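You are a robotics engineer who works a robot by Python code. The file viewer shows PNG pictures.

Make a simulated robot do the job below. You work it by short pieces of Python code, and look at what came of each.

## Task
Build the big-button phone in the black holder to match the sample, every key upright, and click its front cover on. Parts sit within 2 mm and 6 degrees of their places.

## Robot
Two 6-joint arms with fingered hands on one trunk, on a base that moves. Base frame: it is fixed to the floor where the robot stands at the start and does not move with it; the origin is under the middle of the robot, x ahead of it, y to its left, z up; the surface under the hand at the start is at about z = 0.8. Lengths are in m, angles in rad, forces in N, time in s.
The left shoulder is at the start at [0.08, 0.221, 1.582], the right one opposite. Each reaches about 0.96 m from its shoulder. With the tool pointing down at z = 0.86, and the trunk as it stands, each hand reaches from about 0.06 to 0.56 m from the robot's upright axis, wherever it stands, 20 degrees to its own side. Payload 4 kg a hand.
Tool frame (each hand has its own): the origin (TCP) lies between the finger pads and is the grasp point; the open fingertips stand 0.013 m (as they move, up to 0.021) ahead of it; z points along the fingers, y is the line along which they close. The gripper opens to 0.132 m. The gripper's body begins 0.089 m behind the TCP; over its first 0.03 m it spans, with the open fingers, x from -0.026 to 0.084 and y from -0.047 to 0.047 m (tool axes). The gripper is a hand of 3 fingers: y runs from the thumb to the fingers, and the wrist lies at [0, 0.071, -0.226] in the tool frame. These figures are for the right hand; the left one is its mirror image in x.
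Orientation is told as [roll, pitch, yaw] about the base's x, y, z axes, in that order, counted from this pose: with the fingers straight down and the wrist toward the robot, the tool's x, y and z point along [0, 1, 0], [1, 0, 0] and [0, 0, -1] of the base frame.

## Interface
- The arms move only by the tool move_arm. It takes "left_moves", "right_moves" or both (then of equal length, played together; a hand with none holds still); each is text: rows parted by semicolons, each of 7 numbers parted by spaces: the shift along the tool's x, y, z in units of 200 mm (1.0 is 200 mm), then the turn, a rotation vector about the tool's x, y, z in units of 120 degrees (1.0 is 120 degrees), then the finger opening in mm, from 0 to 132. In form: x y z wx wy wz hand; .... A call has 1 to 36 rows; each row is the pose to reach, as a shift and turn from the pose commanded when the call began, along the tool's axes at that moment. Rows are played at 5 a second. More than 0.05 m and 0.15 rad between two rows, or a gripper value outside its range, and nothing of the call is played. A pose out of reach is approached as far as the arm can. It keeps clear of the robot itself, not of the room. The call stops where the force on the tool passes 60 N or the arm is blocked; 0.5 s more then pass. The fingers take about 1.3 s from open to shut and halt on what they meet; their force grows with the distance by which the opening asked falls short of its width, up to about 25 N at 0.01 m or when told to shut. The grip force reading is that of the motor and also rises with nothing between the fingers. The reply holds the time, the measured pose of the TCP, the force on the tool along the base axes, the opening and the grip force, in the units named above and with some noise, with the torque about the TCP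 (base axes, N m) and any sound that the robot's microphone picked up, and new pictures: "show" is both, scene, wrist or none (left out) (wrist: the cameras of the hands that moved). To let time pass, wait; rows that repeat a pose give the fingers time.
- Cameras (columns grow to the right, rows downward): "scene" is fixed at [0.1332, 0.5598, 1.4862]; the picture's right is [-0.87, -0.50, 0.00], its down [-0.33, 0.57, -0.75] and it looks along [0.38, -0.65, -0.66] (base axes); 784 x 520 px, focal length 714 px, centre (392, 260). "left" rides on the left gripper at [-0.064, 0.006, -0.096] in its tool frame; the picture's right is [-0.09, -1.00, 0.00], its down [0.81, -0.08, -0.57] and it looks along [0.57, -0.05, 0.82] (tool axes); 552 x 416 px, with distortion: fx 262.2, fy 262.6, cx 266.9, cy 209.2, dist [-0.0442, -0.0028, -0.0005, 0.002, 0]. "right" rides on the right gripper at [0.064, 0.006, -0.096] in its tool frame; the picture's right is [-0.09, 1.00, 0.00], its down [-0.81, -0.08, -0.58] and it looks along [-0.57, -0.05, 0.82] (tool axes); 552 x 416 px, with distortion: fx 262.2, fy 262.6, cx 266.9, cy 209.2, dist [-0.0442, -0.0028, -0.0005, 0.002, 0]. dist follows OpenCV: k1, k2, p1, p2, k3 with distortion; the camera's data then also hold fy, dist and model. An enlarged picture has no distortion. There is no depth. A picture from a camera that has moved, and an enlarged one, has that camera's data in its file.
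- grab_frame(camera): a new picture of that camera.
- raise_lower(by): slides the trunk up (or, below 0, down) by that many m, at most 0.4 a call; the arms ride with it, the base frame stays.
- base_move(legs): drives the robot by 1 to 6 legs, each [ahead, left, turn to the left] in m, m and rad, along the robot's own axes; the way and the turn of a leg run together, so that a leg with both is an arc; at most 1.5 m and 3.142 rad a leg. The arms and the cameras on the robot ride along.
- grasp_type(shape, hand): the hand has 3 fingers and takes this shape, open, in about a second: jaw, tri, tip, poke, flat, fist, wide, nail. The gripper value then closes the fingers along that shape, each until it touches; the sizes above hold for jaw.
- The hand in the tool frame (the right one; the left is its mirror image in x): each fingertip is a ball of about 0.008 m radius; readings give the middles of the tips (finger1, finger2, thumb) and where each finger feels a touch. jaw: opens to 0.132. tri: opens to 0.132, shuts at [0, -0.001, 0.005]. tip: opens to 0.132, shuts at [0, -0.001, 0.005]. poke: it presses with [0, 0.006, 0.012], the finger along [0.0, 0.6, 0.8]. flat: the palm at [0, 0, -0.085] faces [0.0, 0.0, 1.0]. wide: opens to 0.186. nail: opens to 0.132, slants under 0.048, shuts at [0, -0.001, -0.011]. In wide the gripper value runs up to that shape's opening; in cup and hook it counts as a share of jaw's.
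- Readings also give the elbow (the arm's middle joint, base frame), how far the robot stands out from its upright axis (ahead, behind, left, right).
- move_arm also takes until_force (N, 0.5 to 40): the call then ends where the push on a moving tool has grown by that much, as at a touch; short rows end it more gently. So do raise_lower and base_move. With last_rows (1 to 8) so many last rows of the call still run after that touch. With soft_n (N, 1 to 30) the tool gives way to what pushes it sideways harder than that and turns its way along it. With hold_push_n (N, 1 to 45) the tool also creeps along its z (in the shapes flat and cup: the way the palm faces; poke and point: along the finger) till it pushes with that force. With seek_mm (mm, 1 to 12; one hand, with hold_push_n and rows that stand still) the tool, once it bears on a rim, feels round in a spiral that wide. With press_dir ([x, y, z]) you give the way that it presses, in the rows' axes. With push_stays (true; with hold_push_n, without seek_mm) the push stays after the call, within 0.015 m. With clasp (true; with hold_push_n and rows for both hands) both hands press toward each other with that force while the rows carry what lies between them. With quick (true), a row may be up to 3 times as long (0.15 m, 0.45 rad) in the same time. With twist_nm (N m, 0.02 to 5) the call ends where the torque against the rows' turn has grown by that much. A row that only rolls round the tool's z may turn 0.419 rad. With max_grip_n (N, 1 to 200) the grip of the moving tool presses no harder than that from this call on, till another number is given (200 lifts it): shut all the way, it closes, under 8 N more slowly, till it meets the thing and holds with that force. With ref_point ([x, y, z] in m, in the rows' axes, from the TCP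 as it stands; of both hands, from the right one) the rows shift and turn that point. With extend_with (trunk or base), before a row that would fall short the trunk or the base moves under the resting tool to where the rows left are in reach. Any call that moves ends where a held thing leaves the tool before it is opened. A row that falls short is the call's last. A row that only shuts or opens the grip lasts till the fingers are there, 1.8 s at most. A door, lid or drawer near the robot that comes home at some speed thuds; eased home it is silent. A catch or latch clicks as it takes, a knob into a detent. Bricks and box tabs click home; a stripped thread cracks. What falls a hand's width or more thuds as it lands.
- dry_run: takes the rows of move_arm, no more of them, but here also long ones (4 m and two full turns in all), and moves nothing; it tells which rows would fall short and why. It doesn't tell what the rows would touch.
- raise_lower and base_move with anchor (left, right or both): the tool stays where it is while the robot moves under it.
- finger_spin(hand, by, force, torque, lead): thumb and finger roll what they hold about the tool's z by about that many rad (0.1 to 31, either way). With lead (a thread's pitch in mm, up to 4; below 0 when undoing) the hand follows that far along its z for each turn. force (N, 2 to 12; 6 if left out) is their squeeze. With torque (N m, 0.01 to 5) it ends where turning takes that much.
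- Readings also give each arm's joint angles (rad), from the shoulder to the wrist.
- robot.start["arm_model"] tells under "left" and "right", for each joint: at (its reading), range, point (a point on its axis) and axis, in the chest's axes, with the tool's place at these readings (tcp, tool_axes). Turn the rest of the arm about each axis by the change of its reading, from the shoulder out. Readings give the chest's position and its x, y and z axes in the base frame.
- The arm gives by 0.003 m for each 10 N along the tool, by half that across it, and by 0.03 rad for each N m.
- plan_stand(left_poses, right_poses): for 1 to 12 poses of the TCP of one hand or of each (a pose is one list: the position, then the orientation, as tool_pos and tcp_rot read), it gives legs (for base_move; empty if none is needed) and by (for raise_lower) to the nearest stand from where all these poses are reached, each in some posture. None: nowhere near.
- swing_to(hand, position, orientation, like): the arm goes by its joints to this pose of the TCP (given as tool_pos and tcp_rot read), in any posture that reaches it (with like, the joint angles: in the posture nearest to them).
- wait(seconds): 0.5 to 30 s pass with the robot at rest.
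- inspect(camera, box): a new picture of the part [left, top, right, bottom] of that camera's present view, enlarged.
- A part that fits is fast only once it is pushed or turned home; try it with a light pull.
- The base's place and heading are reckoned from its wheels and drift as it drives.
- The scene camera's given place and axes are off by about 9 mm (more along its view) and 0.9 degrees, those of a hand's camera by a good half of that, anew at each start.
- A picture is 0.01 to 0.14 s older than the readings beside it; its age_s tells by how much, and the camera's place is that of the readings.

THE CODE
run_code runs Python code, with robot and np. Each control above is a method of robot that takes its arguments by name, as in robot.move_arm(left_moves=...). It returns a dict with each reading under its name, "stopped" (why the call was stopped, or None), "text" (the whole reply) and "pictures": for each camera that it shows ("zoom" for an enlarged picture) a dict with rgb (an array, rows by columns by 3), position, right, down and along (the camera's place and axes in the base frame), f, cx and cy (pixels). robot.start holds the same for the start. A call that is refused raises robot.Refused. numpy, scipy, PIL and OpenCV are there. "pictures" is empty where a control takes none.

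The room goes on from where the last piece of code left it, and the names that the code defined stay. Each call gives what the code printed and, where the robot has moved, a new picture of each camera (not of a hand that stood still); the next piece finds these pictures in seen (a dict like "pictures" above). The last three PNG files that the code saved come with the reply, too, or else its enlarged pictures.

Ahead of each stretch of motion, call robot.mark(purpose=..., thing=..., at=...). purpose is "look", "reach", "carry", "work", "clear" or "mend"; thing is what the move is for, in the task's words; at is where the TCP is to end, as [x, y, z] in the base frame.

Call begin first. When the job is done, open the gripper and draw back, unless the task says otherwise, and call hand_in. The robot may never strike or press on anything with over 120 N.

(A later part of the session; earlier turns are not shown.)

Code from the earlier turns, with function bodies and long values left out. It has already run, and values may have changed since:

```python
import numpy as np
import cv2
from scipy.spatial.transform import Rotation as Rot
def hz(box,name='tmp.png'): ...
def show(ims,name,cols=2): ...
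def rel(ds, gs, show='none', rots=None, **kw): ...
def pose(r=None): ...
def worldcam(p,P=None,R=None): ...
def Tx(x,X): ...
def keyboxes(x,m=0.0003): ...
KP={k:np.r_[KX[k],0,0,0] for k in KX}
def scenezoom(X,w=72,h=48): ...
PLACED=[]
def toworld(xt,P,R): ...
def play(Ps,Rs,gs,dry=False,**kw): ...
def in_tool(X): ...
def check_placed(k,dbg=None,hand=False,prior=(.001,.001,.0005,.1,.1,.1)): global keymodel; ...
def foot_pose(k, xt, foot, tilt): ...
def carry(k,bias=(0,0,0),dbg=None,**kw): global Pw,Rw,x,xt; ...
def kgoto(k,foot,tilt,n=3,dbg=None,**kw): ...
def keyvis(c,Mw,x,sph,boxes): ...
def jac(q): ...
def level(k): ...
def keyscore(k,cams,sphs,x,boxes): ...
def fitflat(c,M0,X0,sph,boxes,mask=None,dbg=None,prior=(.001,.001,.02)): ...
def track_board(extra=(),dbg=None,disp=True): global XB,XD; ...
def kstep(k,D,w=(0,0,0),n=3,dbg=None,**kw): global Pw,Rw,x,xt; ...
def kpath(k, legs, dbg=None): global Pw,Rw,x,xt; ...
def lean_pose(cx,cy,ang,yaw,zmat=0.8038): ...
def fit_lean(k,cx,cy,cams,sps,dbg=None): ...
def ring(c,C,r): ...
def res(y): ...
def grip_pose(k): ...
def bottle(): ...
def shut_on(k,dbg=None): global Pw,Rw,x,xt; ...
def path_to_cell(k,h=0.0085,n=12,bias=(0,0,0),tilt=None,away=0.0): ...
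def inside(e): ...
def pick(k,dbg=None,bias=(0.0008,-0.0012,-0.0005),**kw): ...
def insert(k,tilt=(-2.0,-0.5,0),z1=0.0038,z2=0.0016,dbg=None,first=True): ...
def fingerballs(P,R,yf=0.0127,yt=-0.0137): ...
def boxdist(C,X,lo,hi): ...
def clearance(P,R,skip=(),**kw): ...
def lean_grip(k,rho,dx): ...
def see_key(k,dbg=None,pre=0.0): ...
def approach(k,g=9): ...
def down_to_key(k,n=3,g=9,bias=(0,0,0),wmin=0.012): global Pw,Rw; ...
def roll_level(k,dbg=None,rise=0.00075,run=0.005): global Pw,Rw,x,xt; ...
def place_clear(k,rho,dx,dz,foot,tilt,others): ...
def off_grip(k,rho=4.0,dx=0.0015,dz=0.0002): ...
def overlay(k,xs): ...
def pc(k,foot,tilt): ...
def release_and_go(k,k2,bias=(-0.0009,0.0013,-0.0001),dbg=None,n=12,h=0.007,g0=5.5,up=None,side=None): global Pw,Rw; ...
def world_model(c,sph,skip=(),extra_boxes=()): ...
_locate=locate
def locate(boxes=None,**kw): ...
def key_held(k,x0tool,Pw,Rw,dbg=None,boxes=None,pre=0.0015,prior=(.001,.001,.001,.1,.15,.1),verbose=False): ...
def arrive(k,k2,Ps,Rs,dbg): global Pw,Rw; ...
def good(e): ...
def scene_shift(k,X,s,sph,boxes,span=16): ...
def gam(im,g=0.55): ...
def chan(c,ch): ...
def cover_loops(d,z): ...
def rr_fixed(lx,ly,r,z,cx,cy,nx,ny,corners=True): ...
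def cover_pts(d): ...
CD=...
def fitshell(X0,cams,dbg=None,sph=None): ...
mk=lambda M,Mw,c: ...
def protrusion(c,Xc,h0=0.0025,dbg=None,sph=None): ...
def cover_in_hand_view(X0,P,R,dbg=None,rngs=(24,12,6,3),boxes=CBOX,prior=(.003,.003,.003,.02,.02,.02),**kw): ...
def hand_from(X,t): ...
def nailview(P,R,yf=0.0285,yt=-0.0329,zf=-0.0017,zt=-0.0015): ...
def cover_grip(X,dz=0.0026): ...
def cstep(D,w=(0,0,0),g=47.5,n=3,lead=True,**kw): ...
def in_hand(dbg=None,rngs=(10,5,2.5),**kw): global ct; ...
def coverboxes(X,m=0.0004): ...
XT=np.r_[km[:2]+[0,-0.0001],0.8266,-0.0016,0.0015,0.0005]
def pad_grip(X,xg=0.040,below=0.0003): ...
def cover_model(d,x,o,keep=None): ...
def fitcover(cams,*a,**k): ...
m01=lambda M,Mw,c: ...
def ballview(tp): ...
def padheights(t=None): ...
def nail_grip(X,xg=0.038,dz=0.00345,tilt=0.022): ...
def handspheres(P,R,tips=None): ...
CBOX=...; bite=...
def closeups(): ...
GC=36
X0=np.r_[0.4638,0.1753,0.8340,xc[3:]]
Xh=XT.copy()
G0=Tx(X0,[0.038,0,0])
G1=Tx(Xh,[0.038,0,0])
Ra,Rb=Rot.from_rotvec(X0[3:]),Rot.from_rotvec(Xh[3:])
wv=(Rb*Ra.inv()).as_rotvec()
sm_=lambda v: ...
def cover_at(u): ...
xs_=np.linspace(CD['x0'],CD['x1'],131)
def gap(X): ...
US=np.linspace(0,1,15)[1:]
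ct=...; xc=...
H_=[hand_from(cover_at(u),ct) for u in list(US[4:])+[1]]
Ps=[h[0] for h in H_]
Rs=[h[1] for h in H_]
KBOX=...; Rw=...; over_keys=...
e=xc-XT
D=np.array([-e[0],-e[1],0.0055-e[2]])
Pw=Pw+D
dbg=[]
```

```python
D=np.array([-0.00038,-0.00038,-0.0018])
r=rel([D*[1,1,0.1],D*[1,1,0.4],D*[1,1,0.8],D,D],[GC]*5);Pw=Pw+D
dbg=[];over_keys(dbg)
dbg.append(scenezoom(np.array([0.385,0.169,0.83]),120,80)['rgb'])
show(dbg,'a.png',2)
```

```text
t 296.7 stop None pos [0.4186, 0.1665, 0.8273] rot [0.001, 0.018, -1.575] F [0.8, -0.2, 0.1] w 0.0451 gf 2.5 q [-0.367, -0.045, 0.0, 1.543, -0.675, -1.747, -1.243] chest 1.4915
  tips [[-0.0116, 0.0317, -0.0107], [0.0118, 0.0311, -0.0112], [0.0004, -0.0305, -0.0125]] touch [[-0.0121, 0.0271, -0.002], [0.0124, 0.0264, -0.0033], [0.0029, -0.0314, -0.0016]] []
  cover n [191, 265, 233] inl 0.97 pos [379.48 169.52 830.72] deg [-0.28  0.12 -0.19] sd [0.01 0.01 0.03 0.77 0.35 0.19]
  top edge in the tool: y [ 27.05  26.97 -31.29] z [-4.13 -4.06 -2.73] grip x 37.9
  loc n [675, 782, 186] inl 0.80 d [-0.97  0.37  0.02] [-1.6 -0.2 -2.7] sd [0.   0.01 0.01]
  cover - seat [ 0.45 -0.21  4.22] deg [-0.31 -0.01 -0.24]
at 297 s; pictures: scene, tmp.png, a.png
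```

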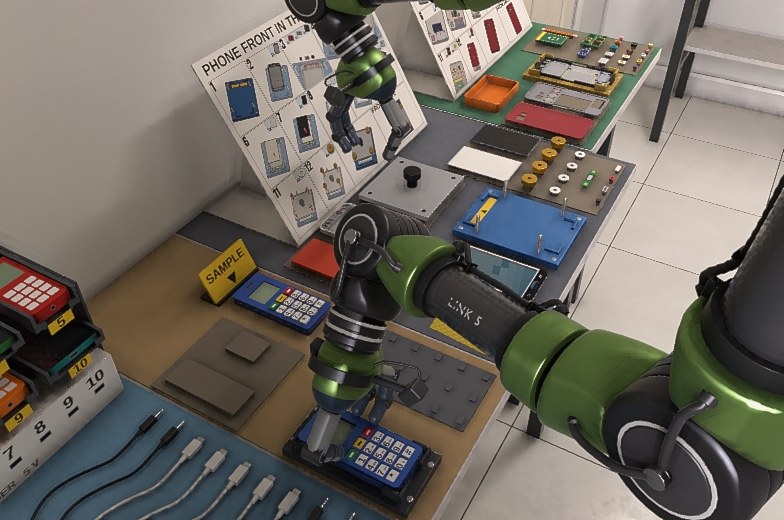

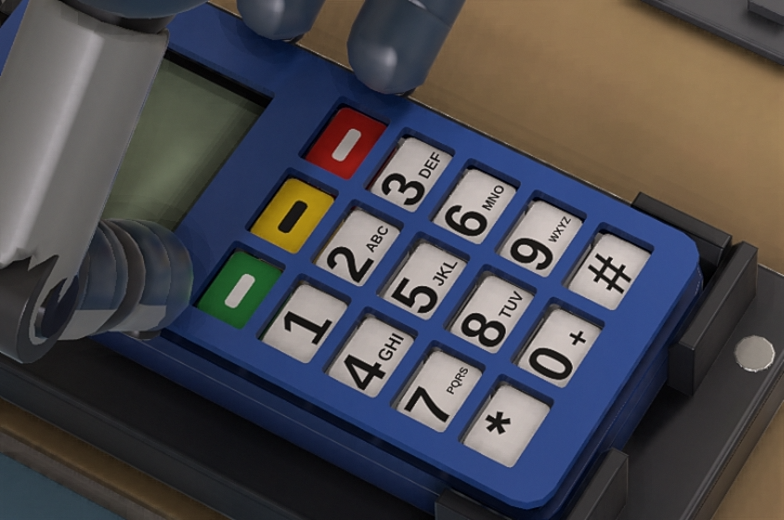

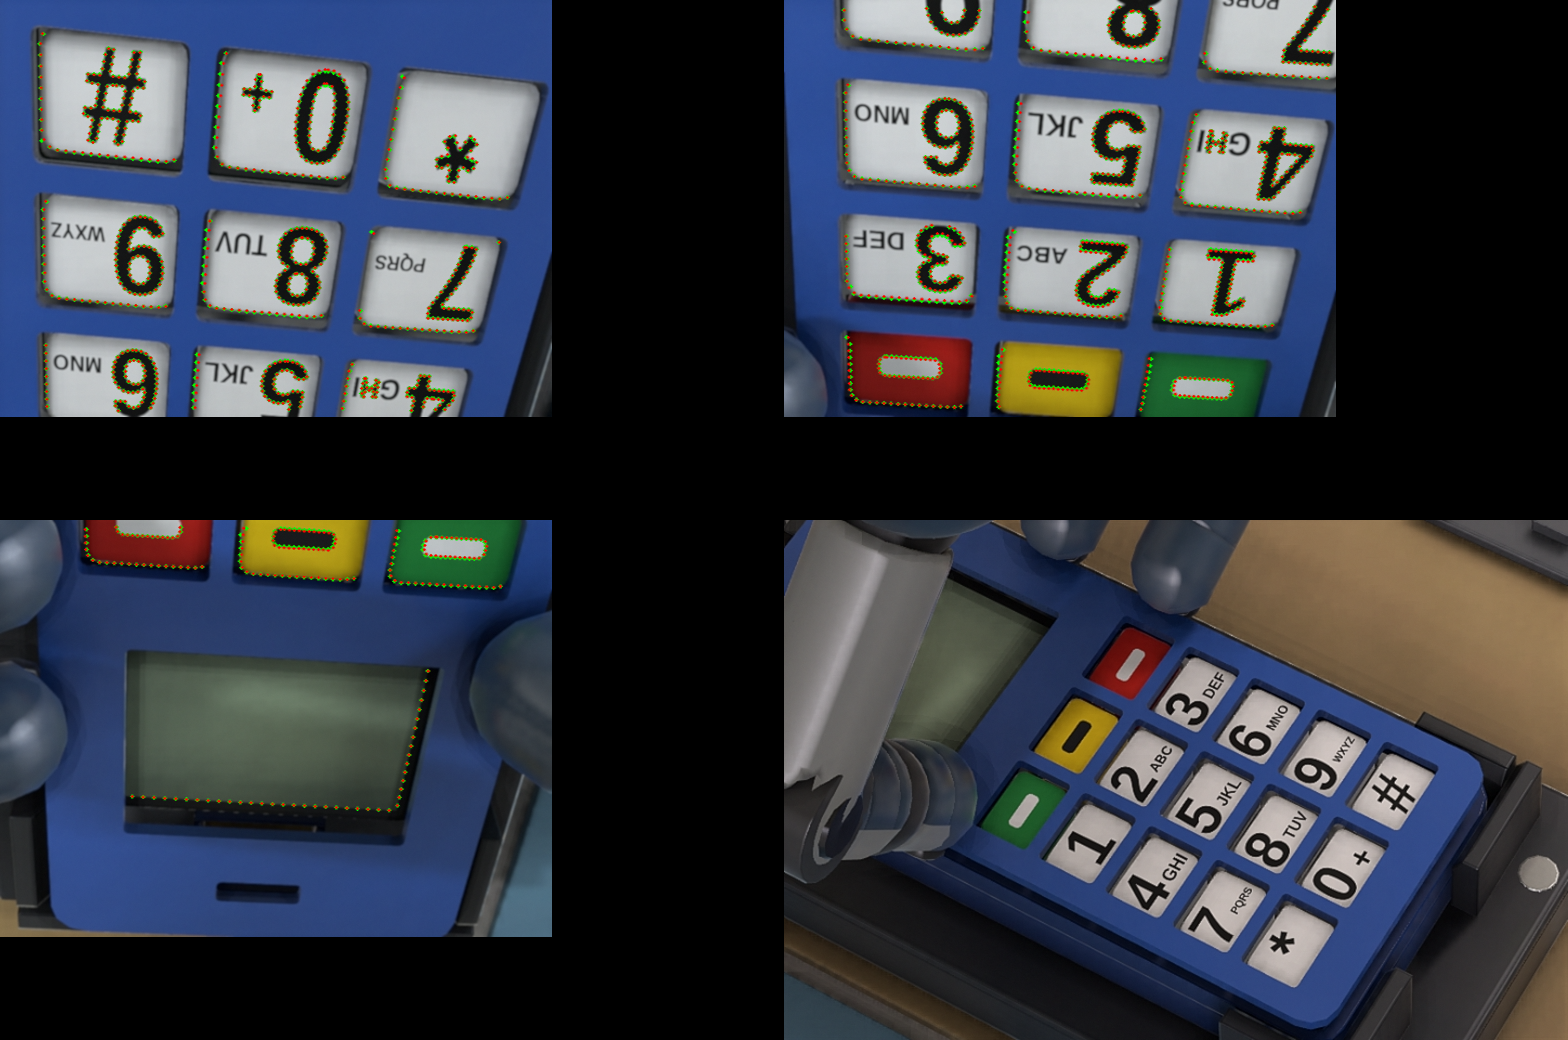

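```python
D=np.array([-0.0003,0.0,-0.0038])
r=rel([D*[1,1,0.15],D*[1,1,0.45],D*[1,1,0.75],D*[1,1,0.93],D,D],[GC]*6,until_force=4);print(r['text'][-300:])
Pw=Pw+D if r['stopped'] is None else pose()[0]+[-0.0005,0.0003,0.001]
dbg=[];over_keys(dbg)
dbg.append(scenezoom(np.array([0.40,0.169,0.827]),150,100)['rgb'])
show(dbg,'a.png',2)
```

```text
t 298.1 stop None pos [0.4191, 0.1673, 0.8231] rot [0.001, 0.018, -1.573] F [0.1, -0.2, 2.0] w 0.0454 gf 2.6 q [-0.367, -0.042, 0.0, 1.527, -0.674, -1.738, -1.236] chest 1.4916
  tips [[-0.0116, 0.0317, -0.0107], [0.0118, 0.0311, -0.0112], [0.0004, -0.0305, -0.0125]] touch [[-0.0125, 0.0268, -0.0042], [0.0117, 0.0275, -0.0026], [0.0011, -0.0312, -0.0023]] []
ow a turn about the tool's z of: [1.571, -0.524]
trunk travel left (down, up): [-0.743, 0.097]
robot x, y, heading: [0.0012, -0.0035, -0.001]
stands out: [0.765, 0.29, 0.313, 0.295]
chest position: [0.0034, 0.0001, 1.4916]
chest axes: [[1.0, 0.0, -0.0024], [0.0, 1.0, 0.0003], [0.0024, -0.0003, 1.0]]
  cover n [163, 180, 202] inl 0.90 pos [379.47 169.14 827.74] deg [-0.24  0.67 -0.21] sd [0.01 0.01 0.03 0.97 0.4  0.21]
  top edge in the tool: y [ 26.99  26.92 -31.34] z [-4.49 -4.18 -3.14] grip x 37.9
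  loc n [870, 1009, 249] inl 0.79 d [-1.79 -0.4   0.67] [-2.4  0.6 -4.4] sd [0.   0.01 0.01]
  cover - seat [ 0.13 -0.14  1.41] deg [-0.19  0.63 -0.22]
at 298 s; pictures: scene, left, tmp.png, a.png
```

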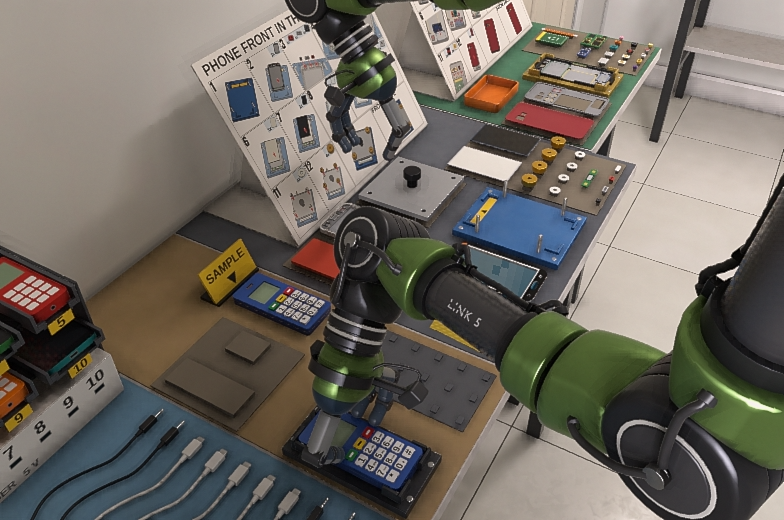

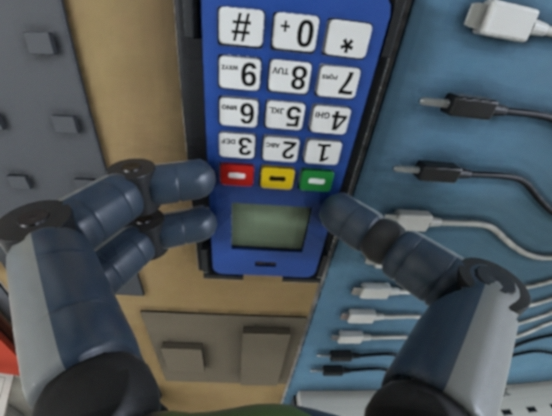

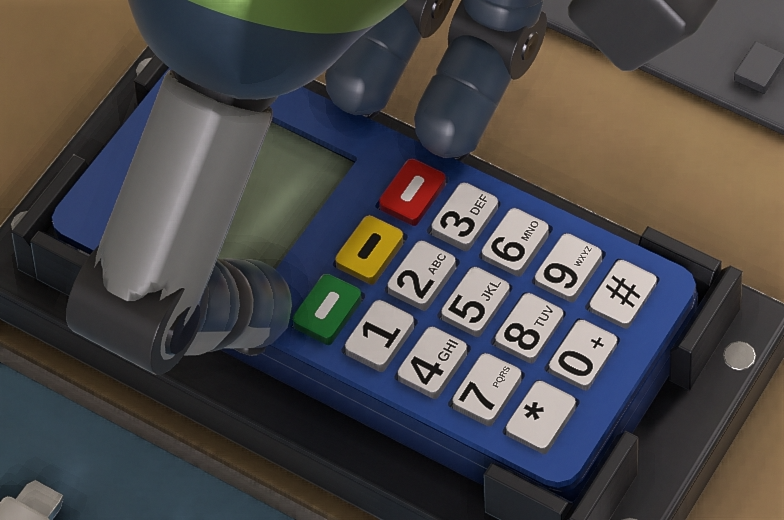

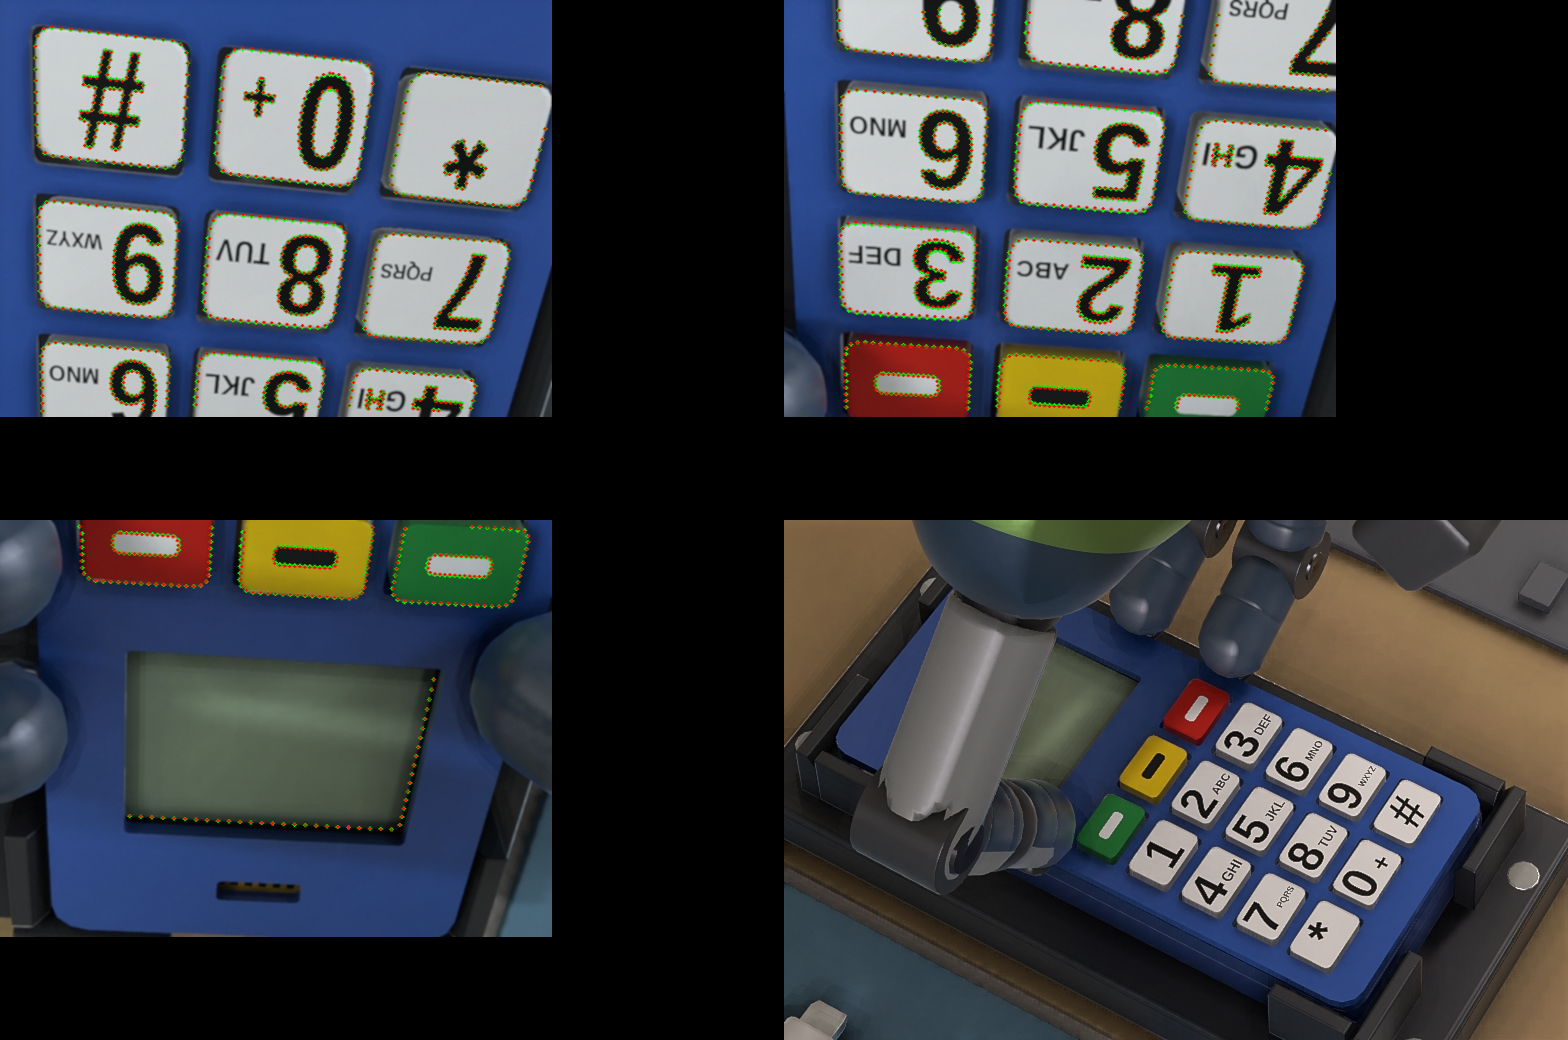

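```python
KB=[b for k in PLACED for b in keyboxes(KP[k],0.0003)]
def cover_hand2(dbg=None,rngs=(8,4,2.5)):
    global ct,xc
    cams=[worldcam(hz(b),Pw,Rw) for b in [[185,0,405,100],[185,60,385,210],[190,170,350,290]]];sp=handspheres(Pw,Rw)[0]
    xc,_=fitcover(cams,toworld(ct,Pw,Rw),CD,sph=[sp]*3,rngs=rngs,dbg=dbg,mask=lambda M,Mw,c:((M['tag']==0)&(M['kind']==0))|(M['tag']>=20),prior=(.002,.002,.002,.02,.02,.02));ct=in_tool(xc);bite()
    print('  cover - seat',((xc-XT)[:3]*1e3).round(2),'deg',np.degrees((xc-XT)[3:]).round(2),'corners z',[round((Tx(xc,p)[2]-Tx(XT,p)[2])*1e3,2) for p in([CD['x0'],.029,0],[CD['x0'],-.029,0],[CD['x1'],.029,0],[CD['x1'],-.029,0])])
dbg=[];cover_hand2(dbg);show(dbg,'b.png',3)
ims=[gam(scenezoom(Tx(XT,p),54,36)['rgb'],0.55) for p in([-0.036,0.02,-0.002],[-0.036,-0.02,-0.002],[0.005,0.029,-0.002],[0.085,0.022,-0.002])]
show(ims,'a.png',2)
```

```text
cover n [76, 78, 171] inl 0.99 pos [379.49 169.16 828.06] deg [-0.24  0.78 -0.19] sd [0.01 0.01 0.03 1.44 0.44 0.24]
  top edge in the tool: y [ 27.    26.93 -31.33] z [-4.49 -4.15 -3.16] grip x 37.9
  cover - seat [ 0.17 -0.15  1.46] deg [-0.15  0.7  -0.22] corners z [np.float64(1.85), np.float64(2.01), np.float64(0.28), np.float64(0.43)]
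at 298 s; pictures: b.png, tmp.png, a.png
```

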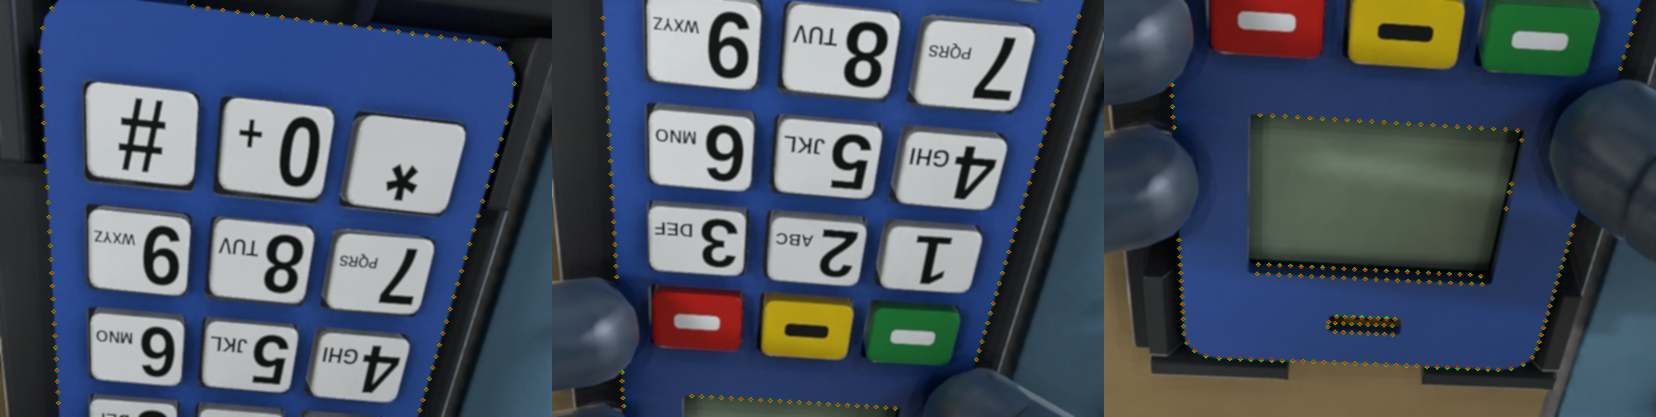

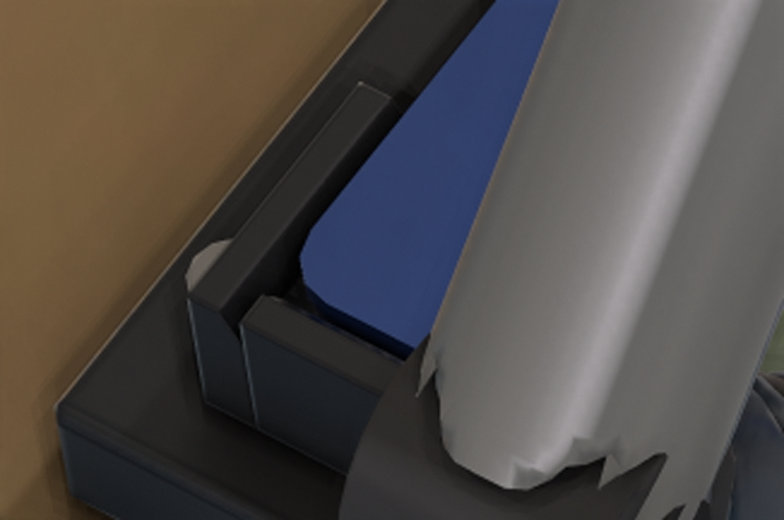

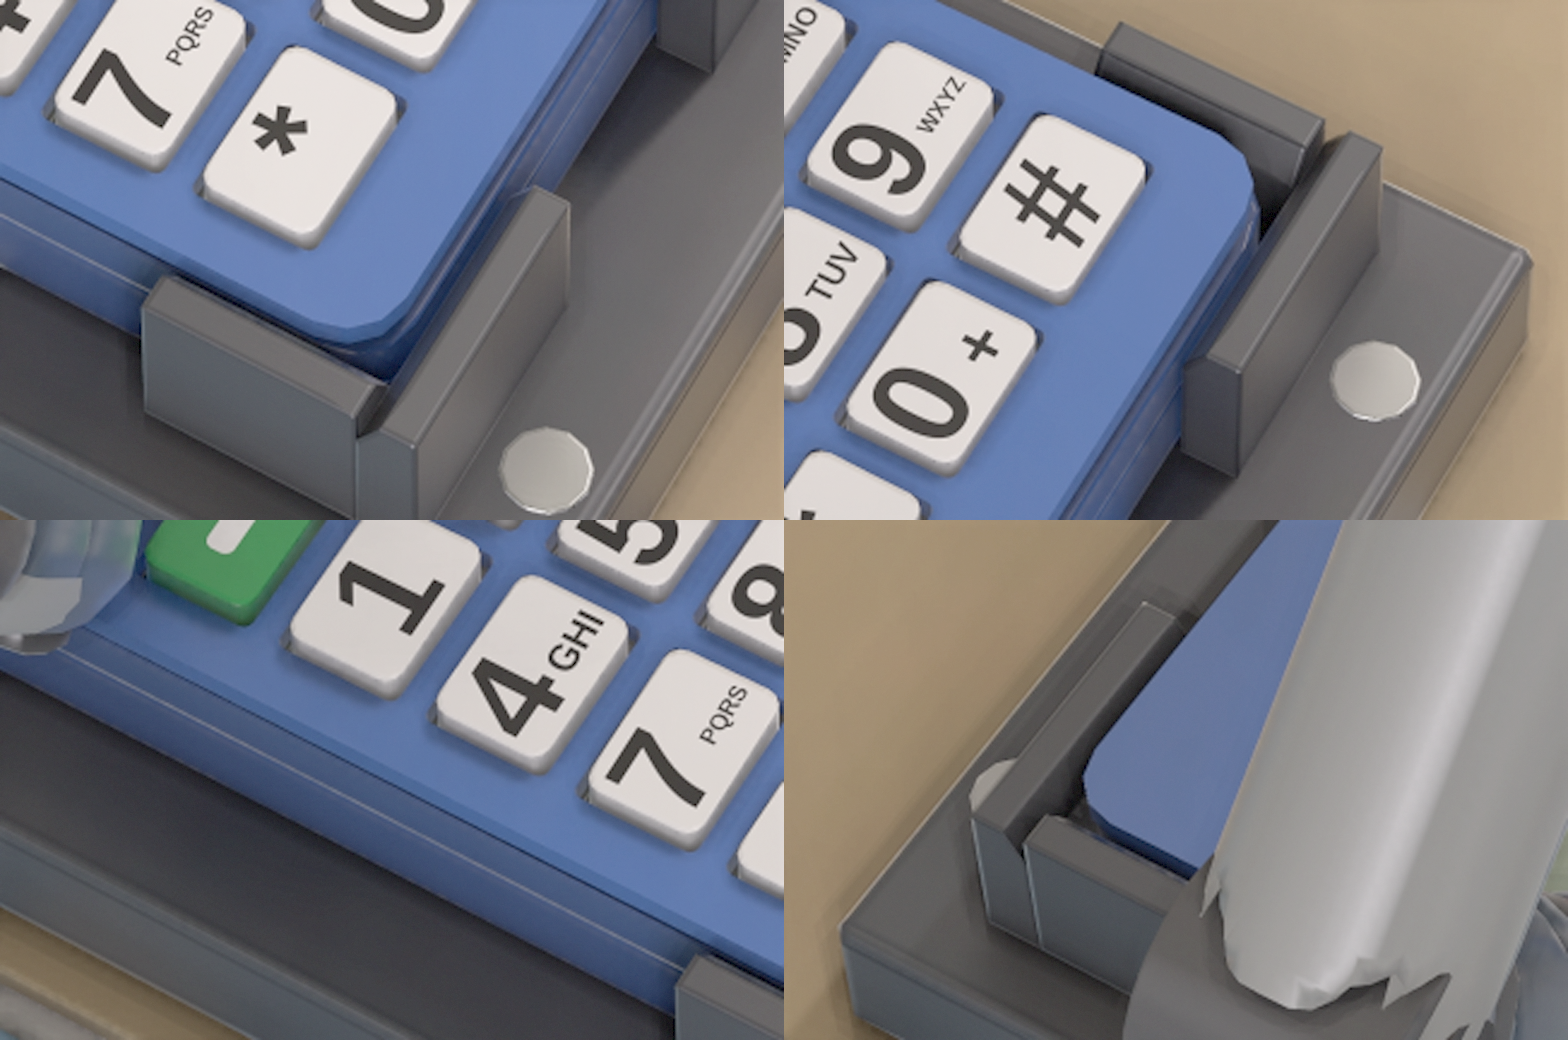

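```python
robot.mark(purpose='work',thing='front cover',at=[float(v) for v in hand_from(XT,ct)[0]])
ds=[(0,0,-0.0007*i) for i in range(1,8)]
r=rel(ds,[GC]*7,until_force=8,max_grip_n=6)
print([l for l in r['text'].split('\n') if not l.startswith(('left_','right_','chest','trunk','robot','stands','left j'))])
P_,R_=pose();Pw=P_+[-0.0012,0,0.0007]
dbg=[];cover_hand2()
Pw,Rw=_locate(KBOX,extra_boxes=lambda P,R:coverboxes(toworld(ct,P,R)))
cover_hand2(dbg)
ims=[gam(scenezoom(Tx(XT,p),60,40)['rgb'],0.55) for p in([-0.03,0.02,-0.002],[0.036,-0.025,0.002],[0.025,0.029,-0.002])]
show(ims+dbg[2:],'a.png',2)
```

```text
t 299.7 stop None pos [0.4186, 0.1668, 0.8221] rot [0.002, 0.017, -1.575] F [-1.0, -0.8, 9.0] w 0.0461 gf 5.9 q [-0.365, -0.042, 0.0, 1.524, -0.672, -1.733, -1.234] chest 1.4908
  tips [[-0.0116, 0.0317, -0.0107], [0.0118, 0.0311, -0.0112], [-0.0003, -0.0307, -0.0129]] touch [[-0.0119, 0.0271, -0.0042], [0.0119, 0.0276, -0.0039], [0.0009, -0.0304, -0.0023]] [('heard', 'snap')]
['t: 299.7', 'heard: snap']
  cover n [76, 78, 171] inl 0.99 pos [379.55 168.8  827.09] deg [ 0.02  0.11 -0.19] sd [0.01 0.02 0.03 1.45 0.45 0.25]
  top edge in the tool: y [ 27.25  27.18 -31.09] z [-4.66 -4.61 -3.75] grip x 37.9
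  cover - seat [ 0.23 -0.51  0.49] deg [ 0.12  0.02 -0.22] corners z [np.float64(0.57), np.float64(0.45), np.float64(0.52), np.float64(0.4)]
  loc n [837, 996, 250] inl 0.77 d [-1.66  0.14  0.51] [-2.7 -1.3 -1.1] sd [0.   0.01 0.01]
  cover n [76, 78, 172] inl 0.99 pos [379.07 168.9  826.79] deg [-0.04 -0.06 -0.12] sd [0.01 0.02 0.03 1.44 0.45 0.24]
  top edge in the tool: y [ 27.26  27.18 -31.09] z [-4.66 -4.6  -3.75] grip x 37.9
  cover - seat [-0.25 -0.41  0.19] deg [ 0.05 -0.14 -0.15] corners z [np.float64(0.12), np.float64(0.07), np.float64(0.44), np.float64(0.4)]
at 300 s; pictures: scene, tmp.png, a.png
```

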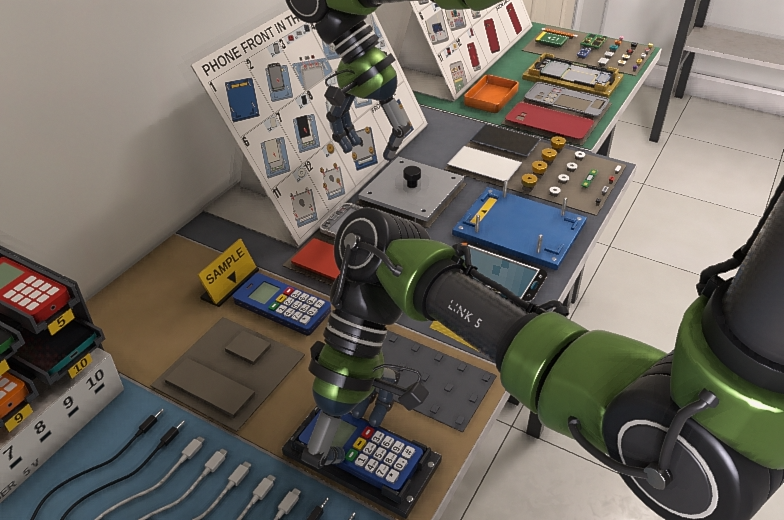

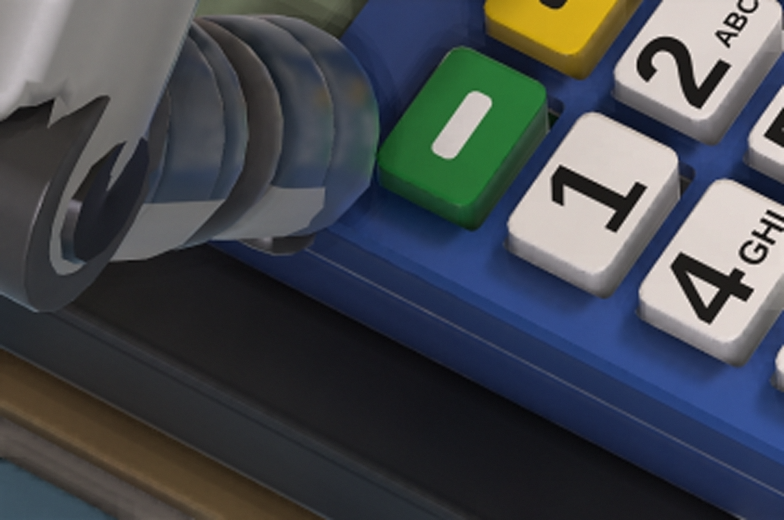

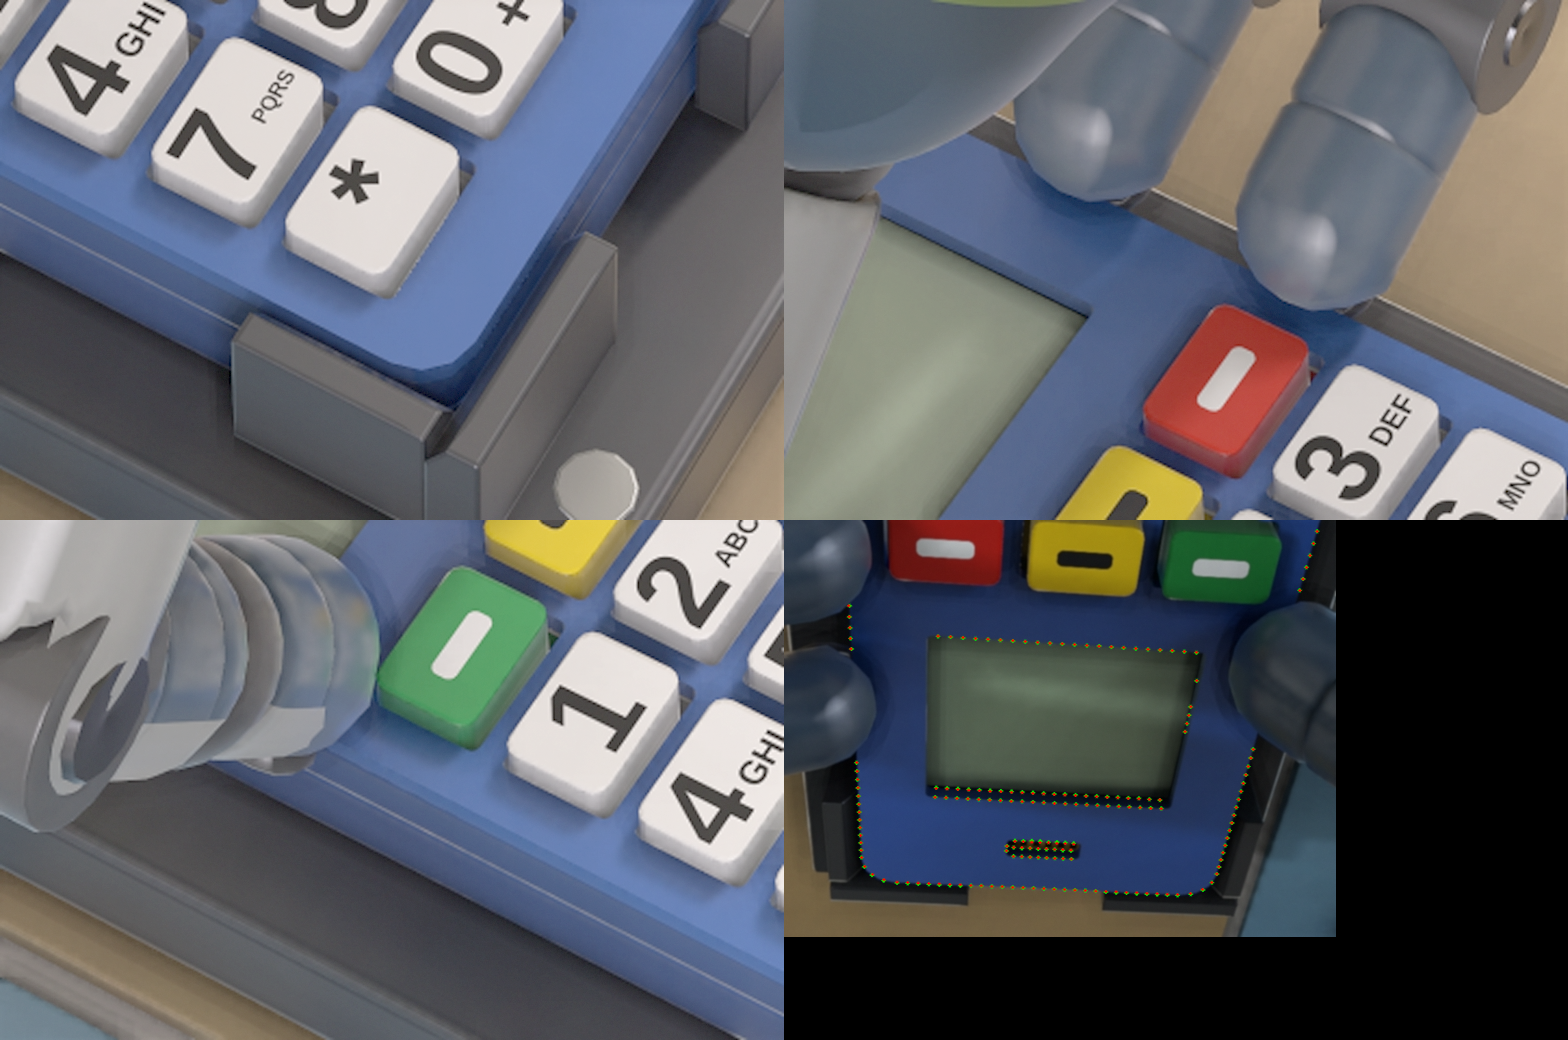

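```python
before=[scenezoom(Tx(XT,p),72,48) for p in([-0.025,0.012,-0.004],[0.075,0.02,-0.004])]
Xseat=xc.copy()
ds=[(0,0,z_) for z_ in(0.0010,0.0024,0.0036,0.0046,0.0054,0.0054,0.0054)]
r=rel(ds,[GC]*7,max_grip_n=4)
print([l for l in r['text'].split('\n') if not l.startswith(('right_','chest','trunk','robot','stands','left j','left_j','left_e','left_f','left_s'))])
after=[scenezoom(Tx(XT,p),72,48) for p in([-0.025,0.012,-0.004],[0.075,0.02,-0.004])]
P_,R_=pose();Pw=P_+[-0.0014,0,0.0006]
cover_hand2(rngs=(12,6,2.5))
show([gam(i['rgb'],0.55) for i in(before[0],after[0],before[1],after[1])],'a.png',2)
```

```text
t 301.4 stop None pos [0.4184, 0.1666, 0.8229] rot [0.0, 0.017, -1.575] F [-0.3, -0.7, -0.9] w 0.045 gf 4.3 q [-0.368, -0.044, 0.0, 1.529, -0.672, -1.738, -1.236] chest 1.4913
  tips [[-0.0116, 0.0317, -0.0107], [0.0118, 0.0311, -0.0112], [0.0005, -0.0311, -0.0115]] touch [[-0.0122, 0.027, -0.0025], [0.0119, 0.0272, -0.0028], [0.0014, -0.0308, -0.0016]] []
['t: 301.4', 'left_tool_pos: [0.4184, 0.1666, 0.8229]', 'left_tcp_rot: [0.0, 0.017, -1.575]', 'left_wrist_force: [-0.3, -0.7, -0.9]', 'left_mean force: [-0.22, 0.1, -0.04]', 'left_torque: [-0.02, -0.03, -0.01]', 'left_grip_width: 0.045', 'left_gripper_force: 4.3', 'left_touch: [[-0.0122, 0.027, -0.0025], [0.0119, 0.0272, -0.0028], [0.0014, -0.0308, -0.0016]]']
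  cover n [76, 77, 172] inl 0.99 pos [379.13 168.57 827.1 ] deg [ 0.46 -0.16 -0.11] sd [0.01 0.02 0.03 1.47 0.45 0.25]
  top edge in the tool: y [ 27.25  27.17 -31.11] z [-3.86 -3.85 -3.5 ] grip x 37.9
  cover - seat [-0.19 -0.74  0.5 ] deg [ 0.56 -0.25 -0.14] corners z [np.float64(0.61), np.float64(0.04), np.float64(1.18), np.float64(0.61)]
at 301 s; pictures: scene, tmp.png, a.png
```

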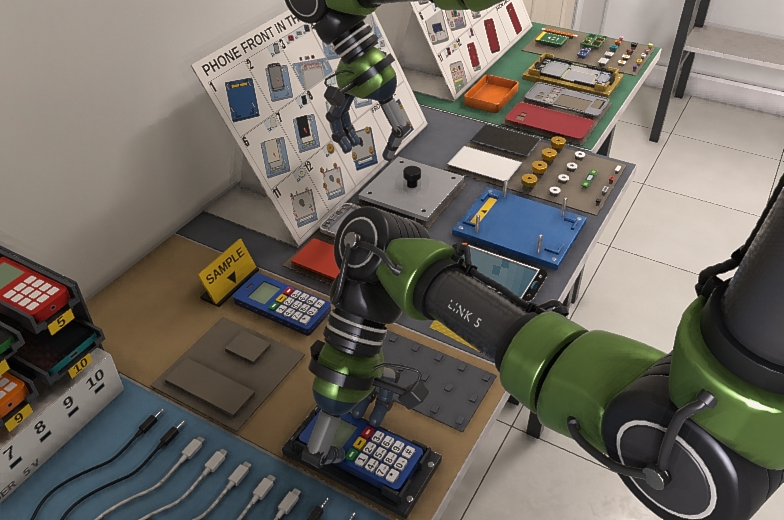

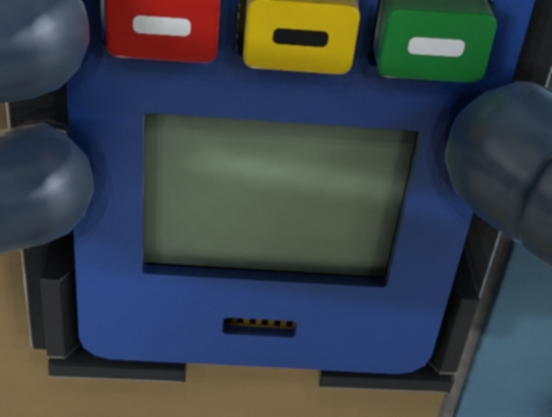

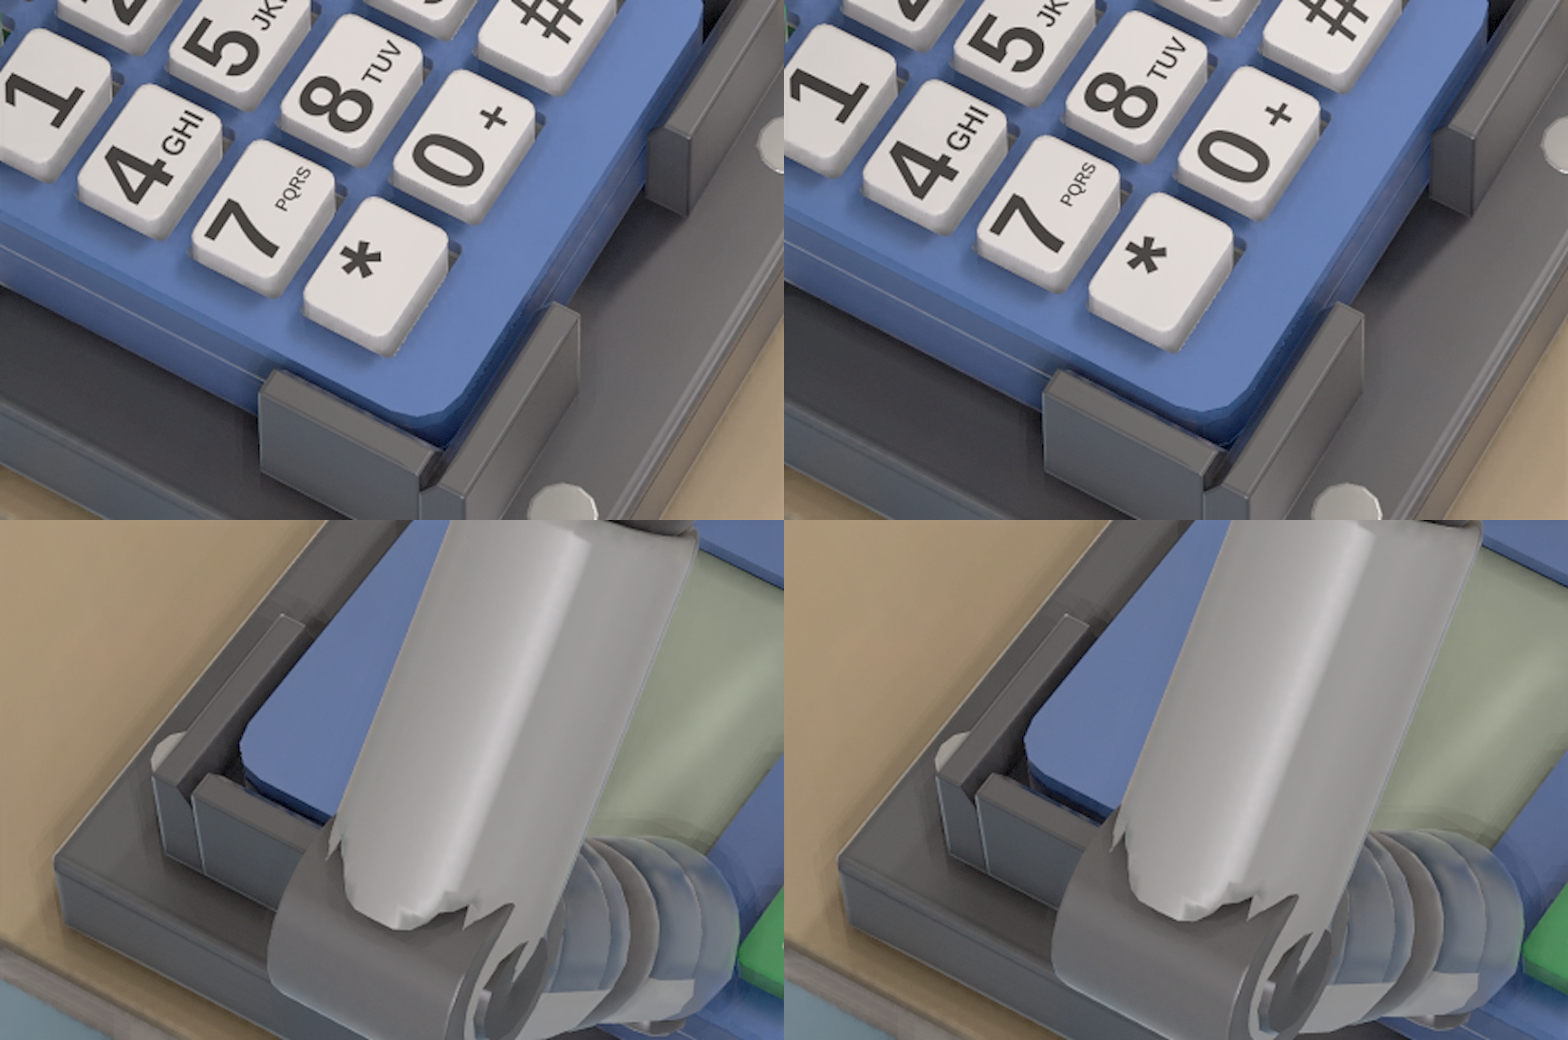

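```python
ds=[(0,0,z_) for z_ in(0.0006,0.0012,0.0012,0.0012)]
r=rel(ds,[GC]*4);print(r.get('left_mean force'))
after=[scenezoom(Tx(XT,p),72,48) for p in([-0.025,0.012,-0.004],[0.075,0.02,-0.004])]
P_,R_=pose();Pw=P_+[-0.0014,0,0.0006]
cover_hand2(rngs=(12,6,2.5))
def shift(a,b,box,r_=16):
    l,t,rr,bb=box;A=a['rgb'].astype(np.float32)[t:bb,l:rr];B=b['rgb'].astype(np.float32)[t-r_:bb+r_,l-r_:rr+r_]
    m=cv2.matchTemplate(B,A,cv2.TM_CCOEFF_NORMED);v,u=np.unravel_index(m.argmax(),m.shape);return int(u-r_),int(v-r_),round(float(m.max()),3)
print('key *',shift(before[0],after[0],(335,235,395,290)),'key 0',shift(before[0],after[0],(405,100,515,195)),'cover corner',shift(before[0],after[0],(385,385,465,420)),'cover+shell side',shift(before[0],after[0],(40,250,200,340)),'post',shift(before[0],after[0],(520,440,620,500)))
show([gam(i['rgb'],0.55) for i in(before[0],after[0],before[1],after[1])],'a.png',2)
```

```text
t 302.3 stop None pos [0.4193, 0.1668, 0.8242] rot [0.0, 0.017, -1.576] F [-1.2, -1.6, -1.8] w 0.0446 gf 4.4 q [-0.367, -0.044, 0.0, 1.532, -0.674, -1.74, -1.237] chest 1.4913
  tips [[-0.0115, 0.031, -0.0093], [0.0118, 0.0311, -0.0112], [0.0005, -0.0311, -0.0115]] touch [[-0.0121, 0.0272, -0.0035], [0.0122, 0.0261, -0.003], [0.0012, -0.0311, -0.002]] []
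[-1.15, -1.56, -1.55]
  cover n [77, 77, 169] inl 0.99 pos [379.97 168.64 828.09] deg [ 0.25 -0.17 -0.05] sd [0.01 0.02 0.03 1.47 0.46 0.25]
  top edge in the tool: y [ 27.35  27.25 -31.01] z [-3.67 -3.66 -3.08] grip x 37.9
  cover - seat [ 0.65 -0.67  1.49] deg [ 0.34 -0.26 -0.08] corners z [np.float64(1.48), np.float64(1.14), np.float64(2.07), np.float64(1.72)]
key * (1, -8, 0.988) key 0 (1, -7, 0.992) cover corner (1, -8, 0.988) cover+shell side (1, -7, 0.99) post (0, 0, 0.999)
at 302 s; pictures: scene, tmp.png, a.png
```

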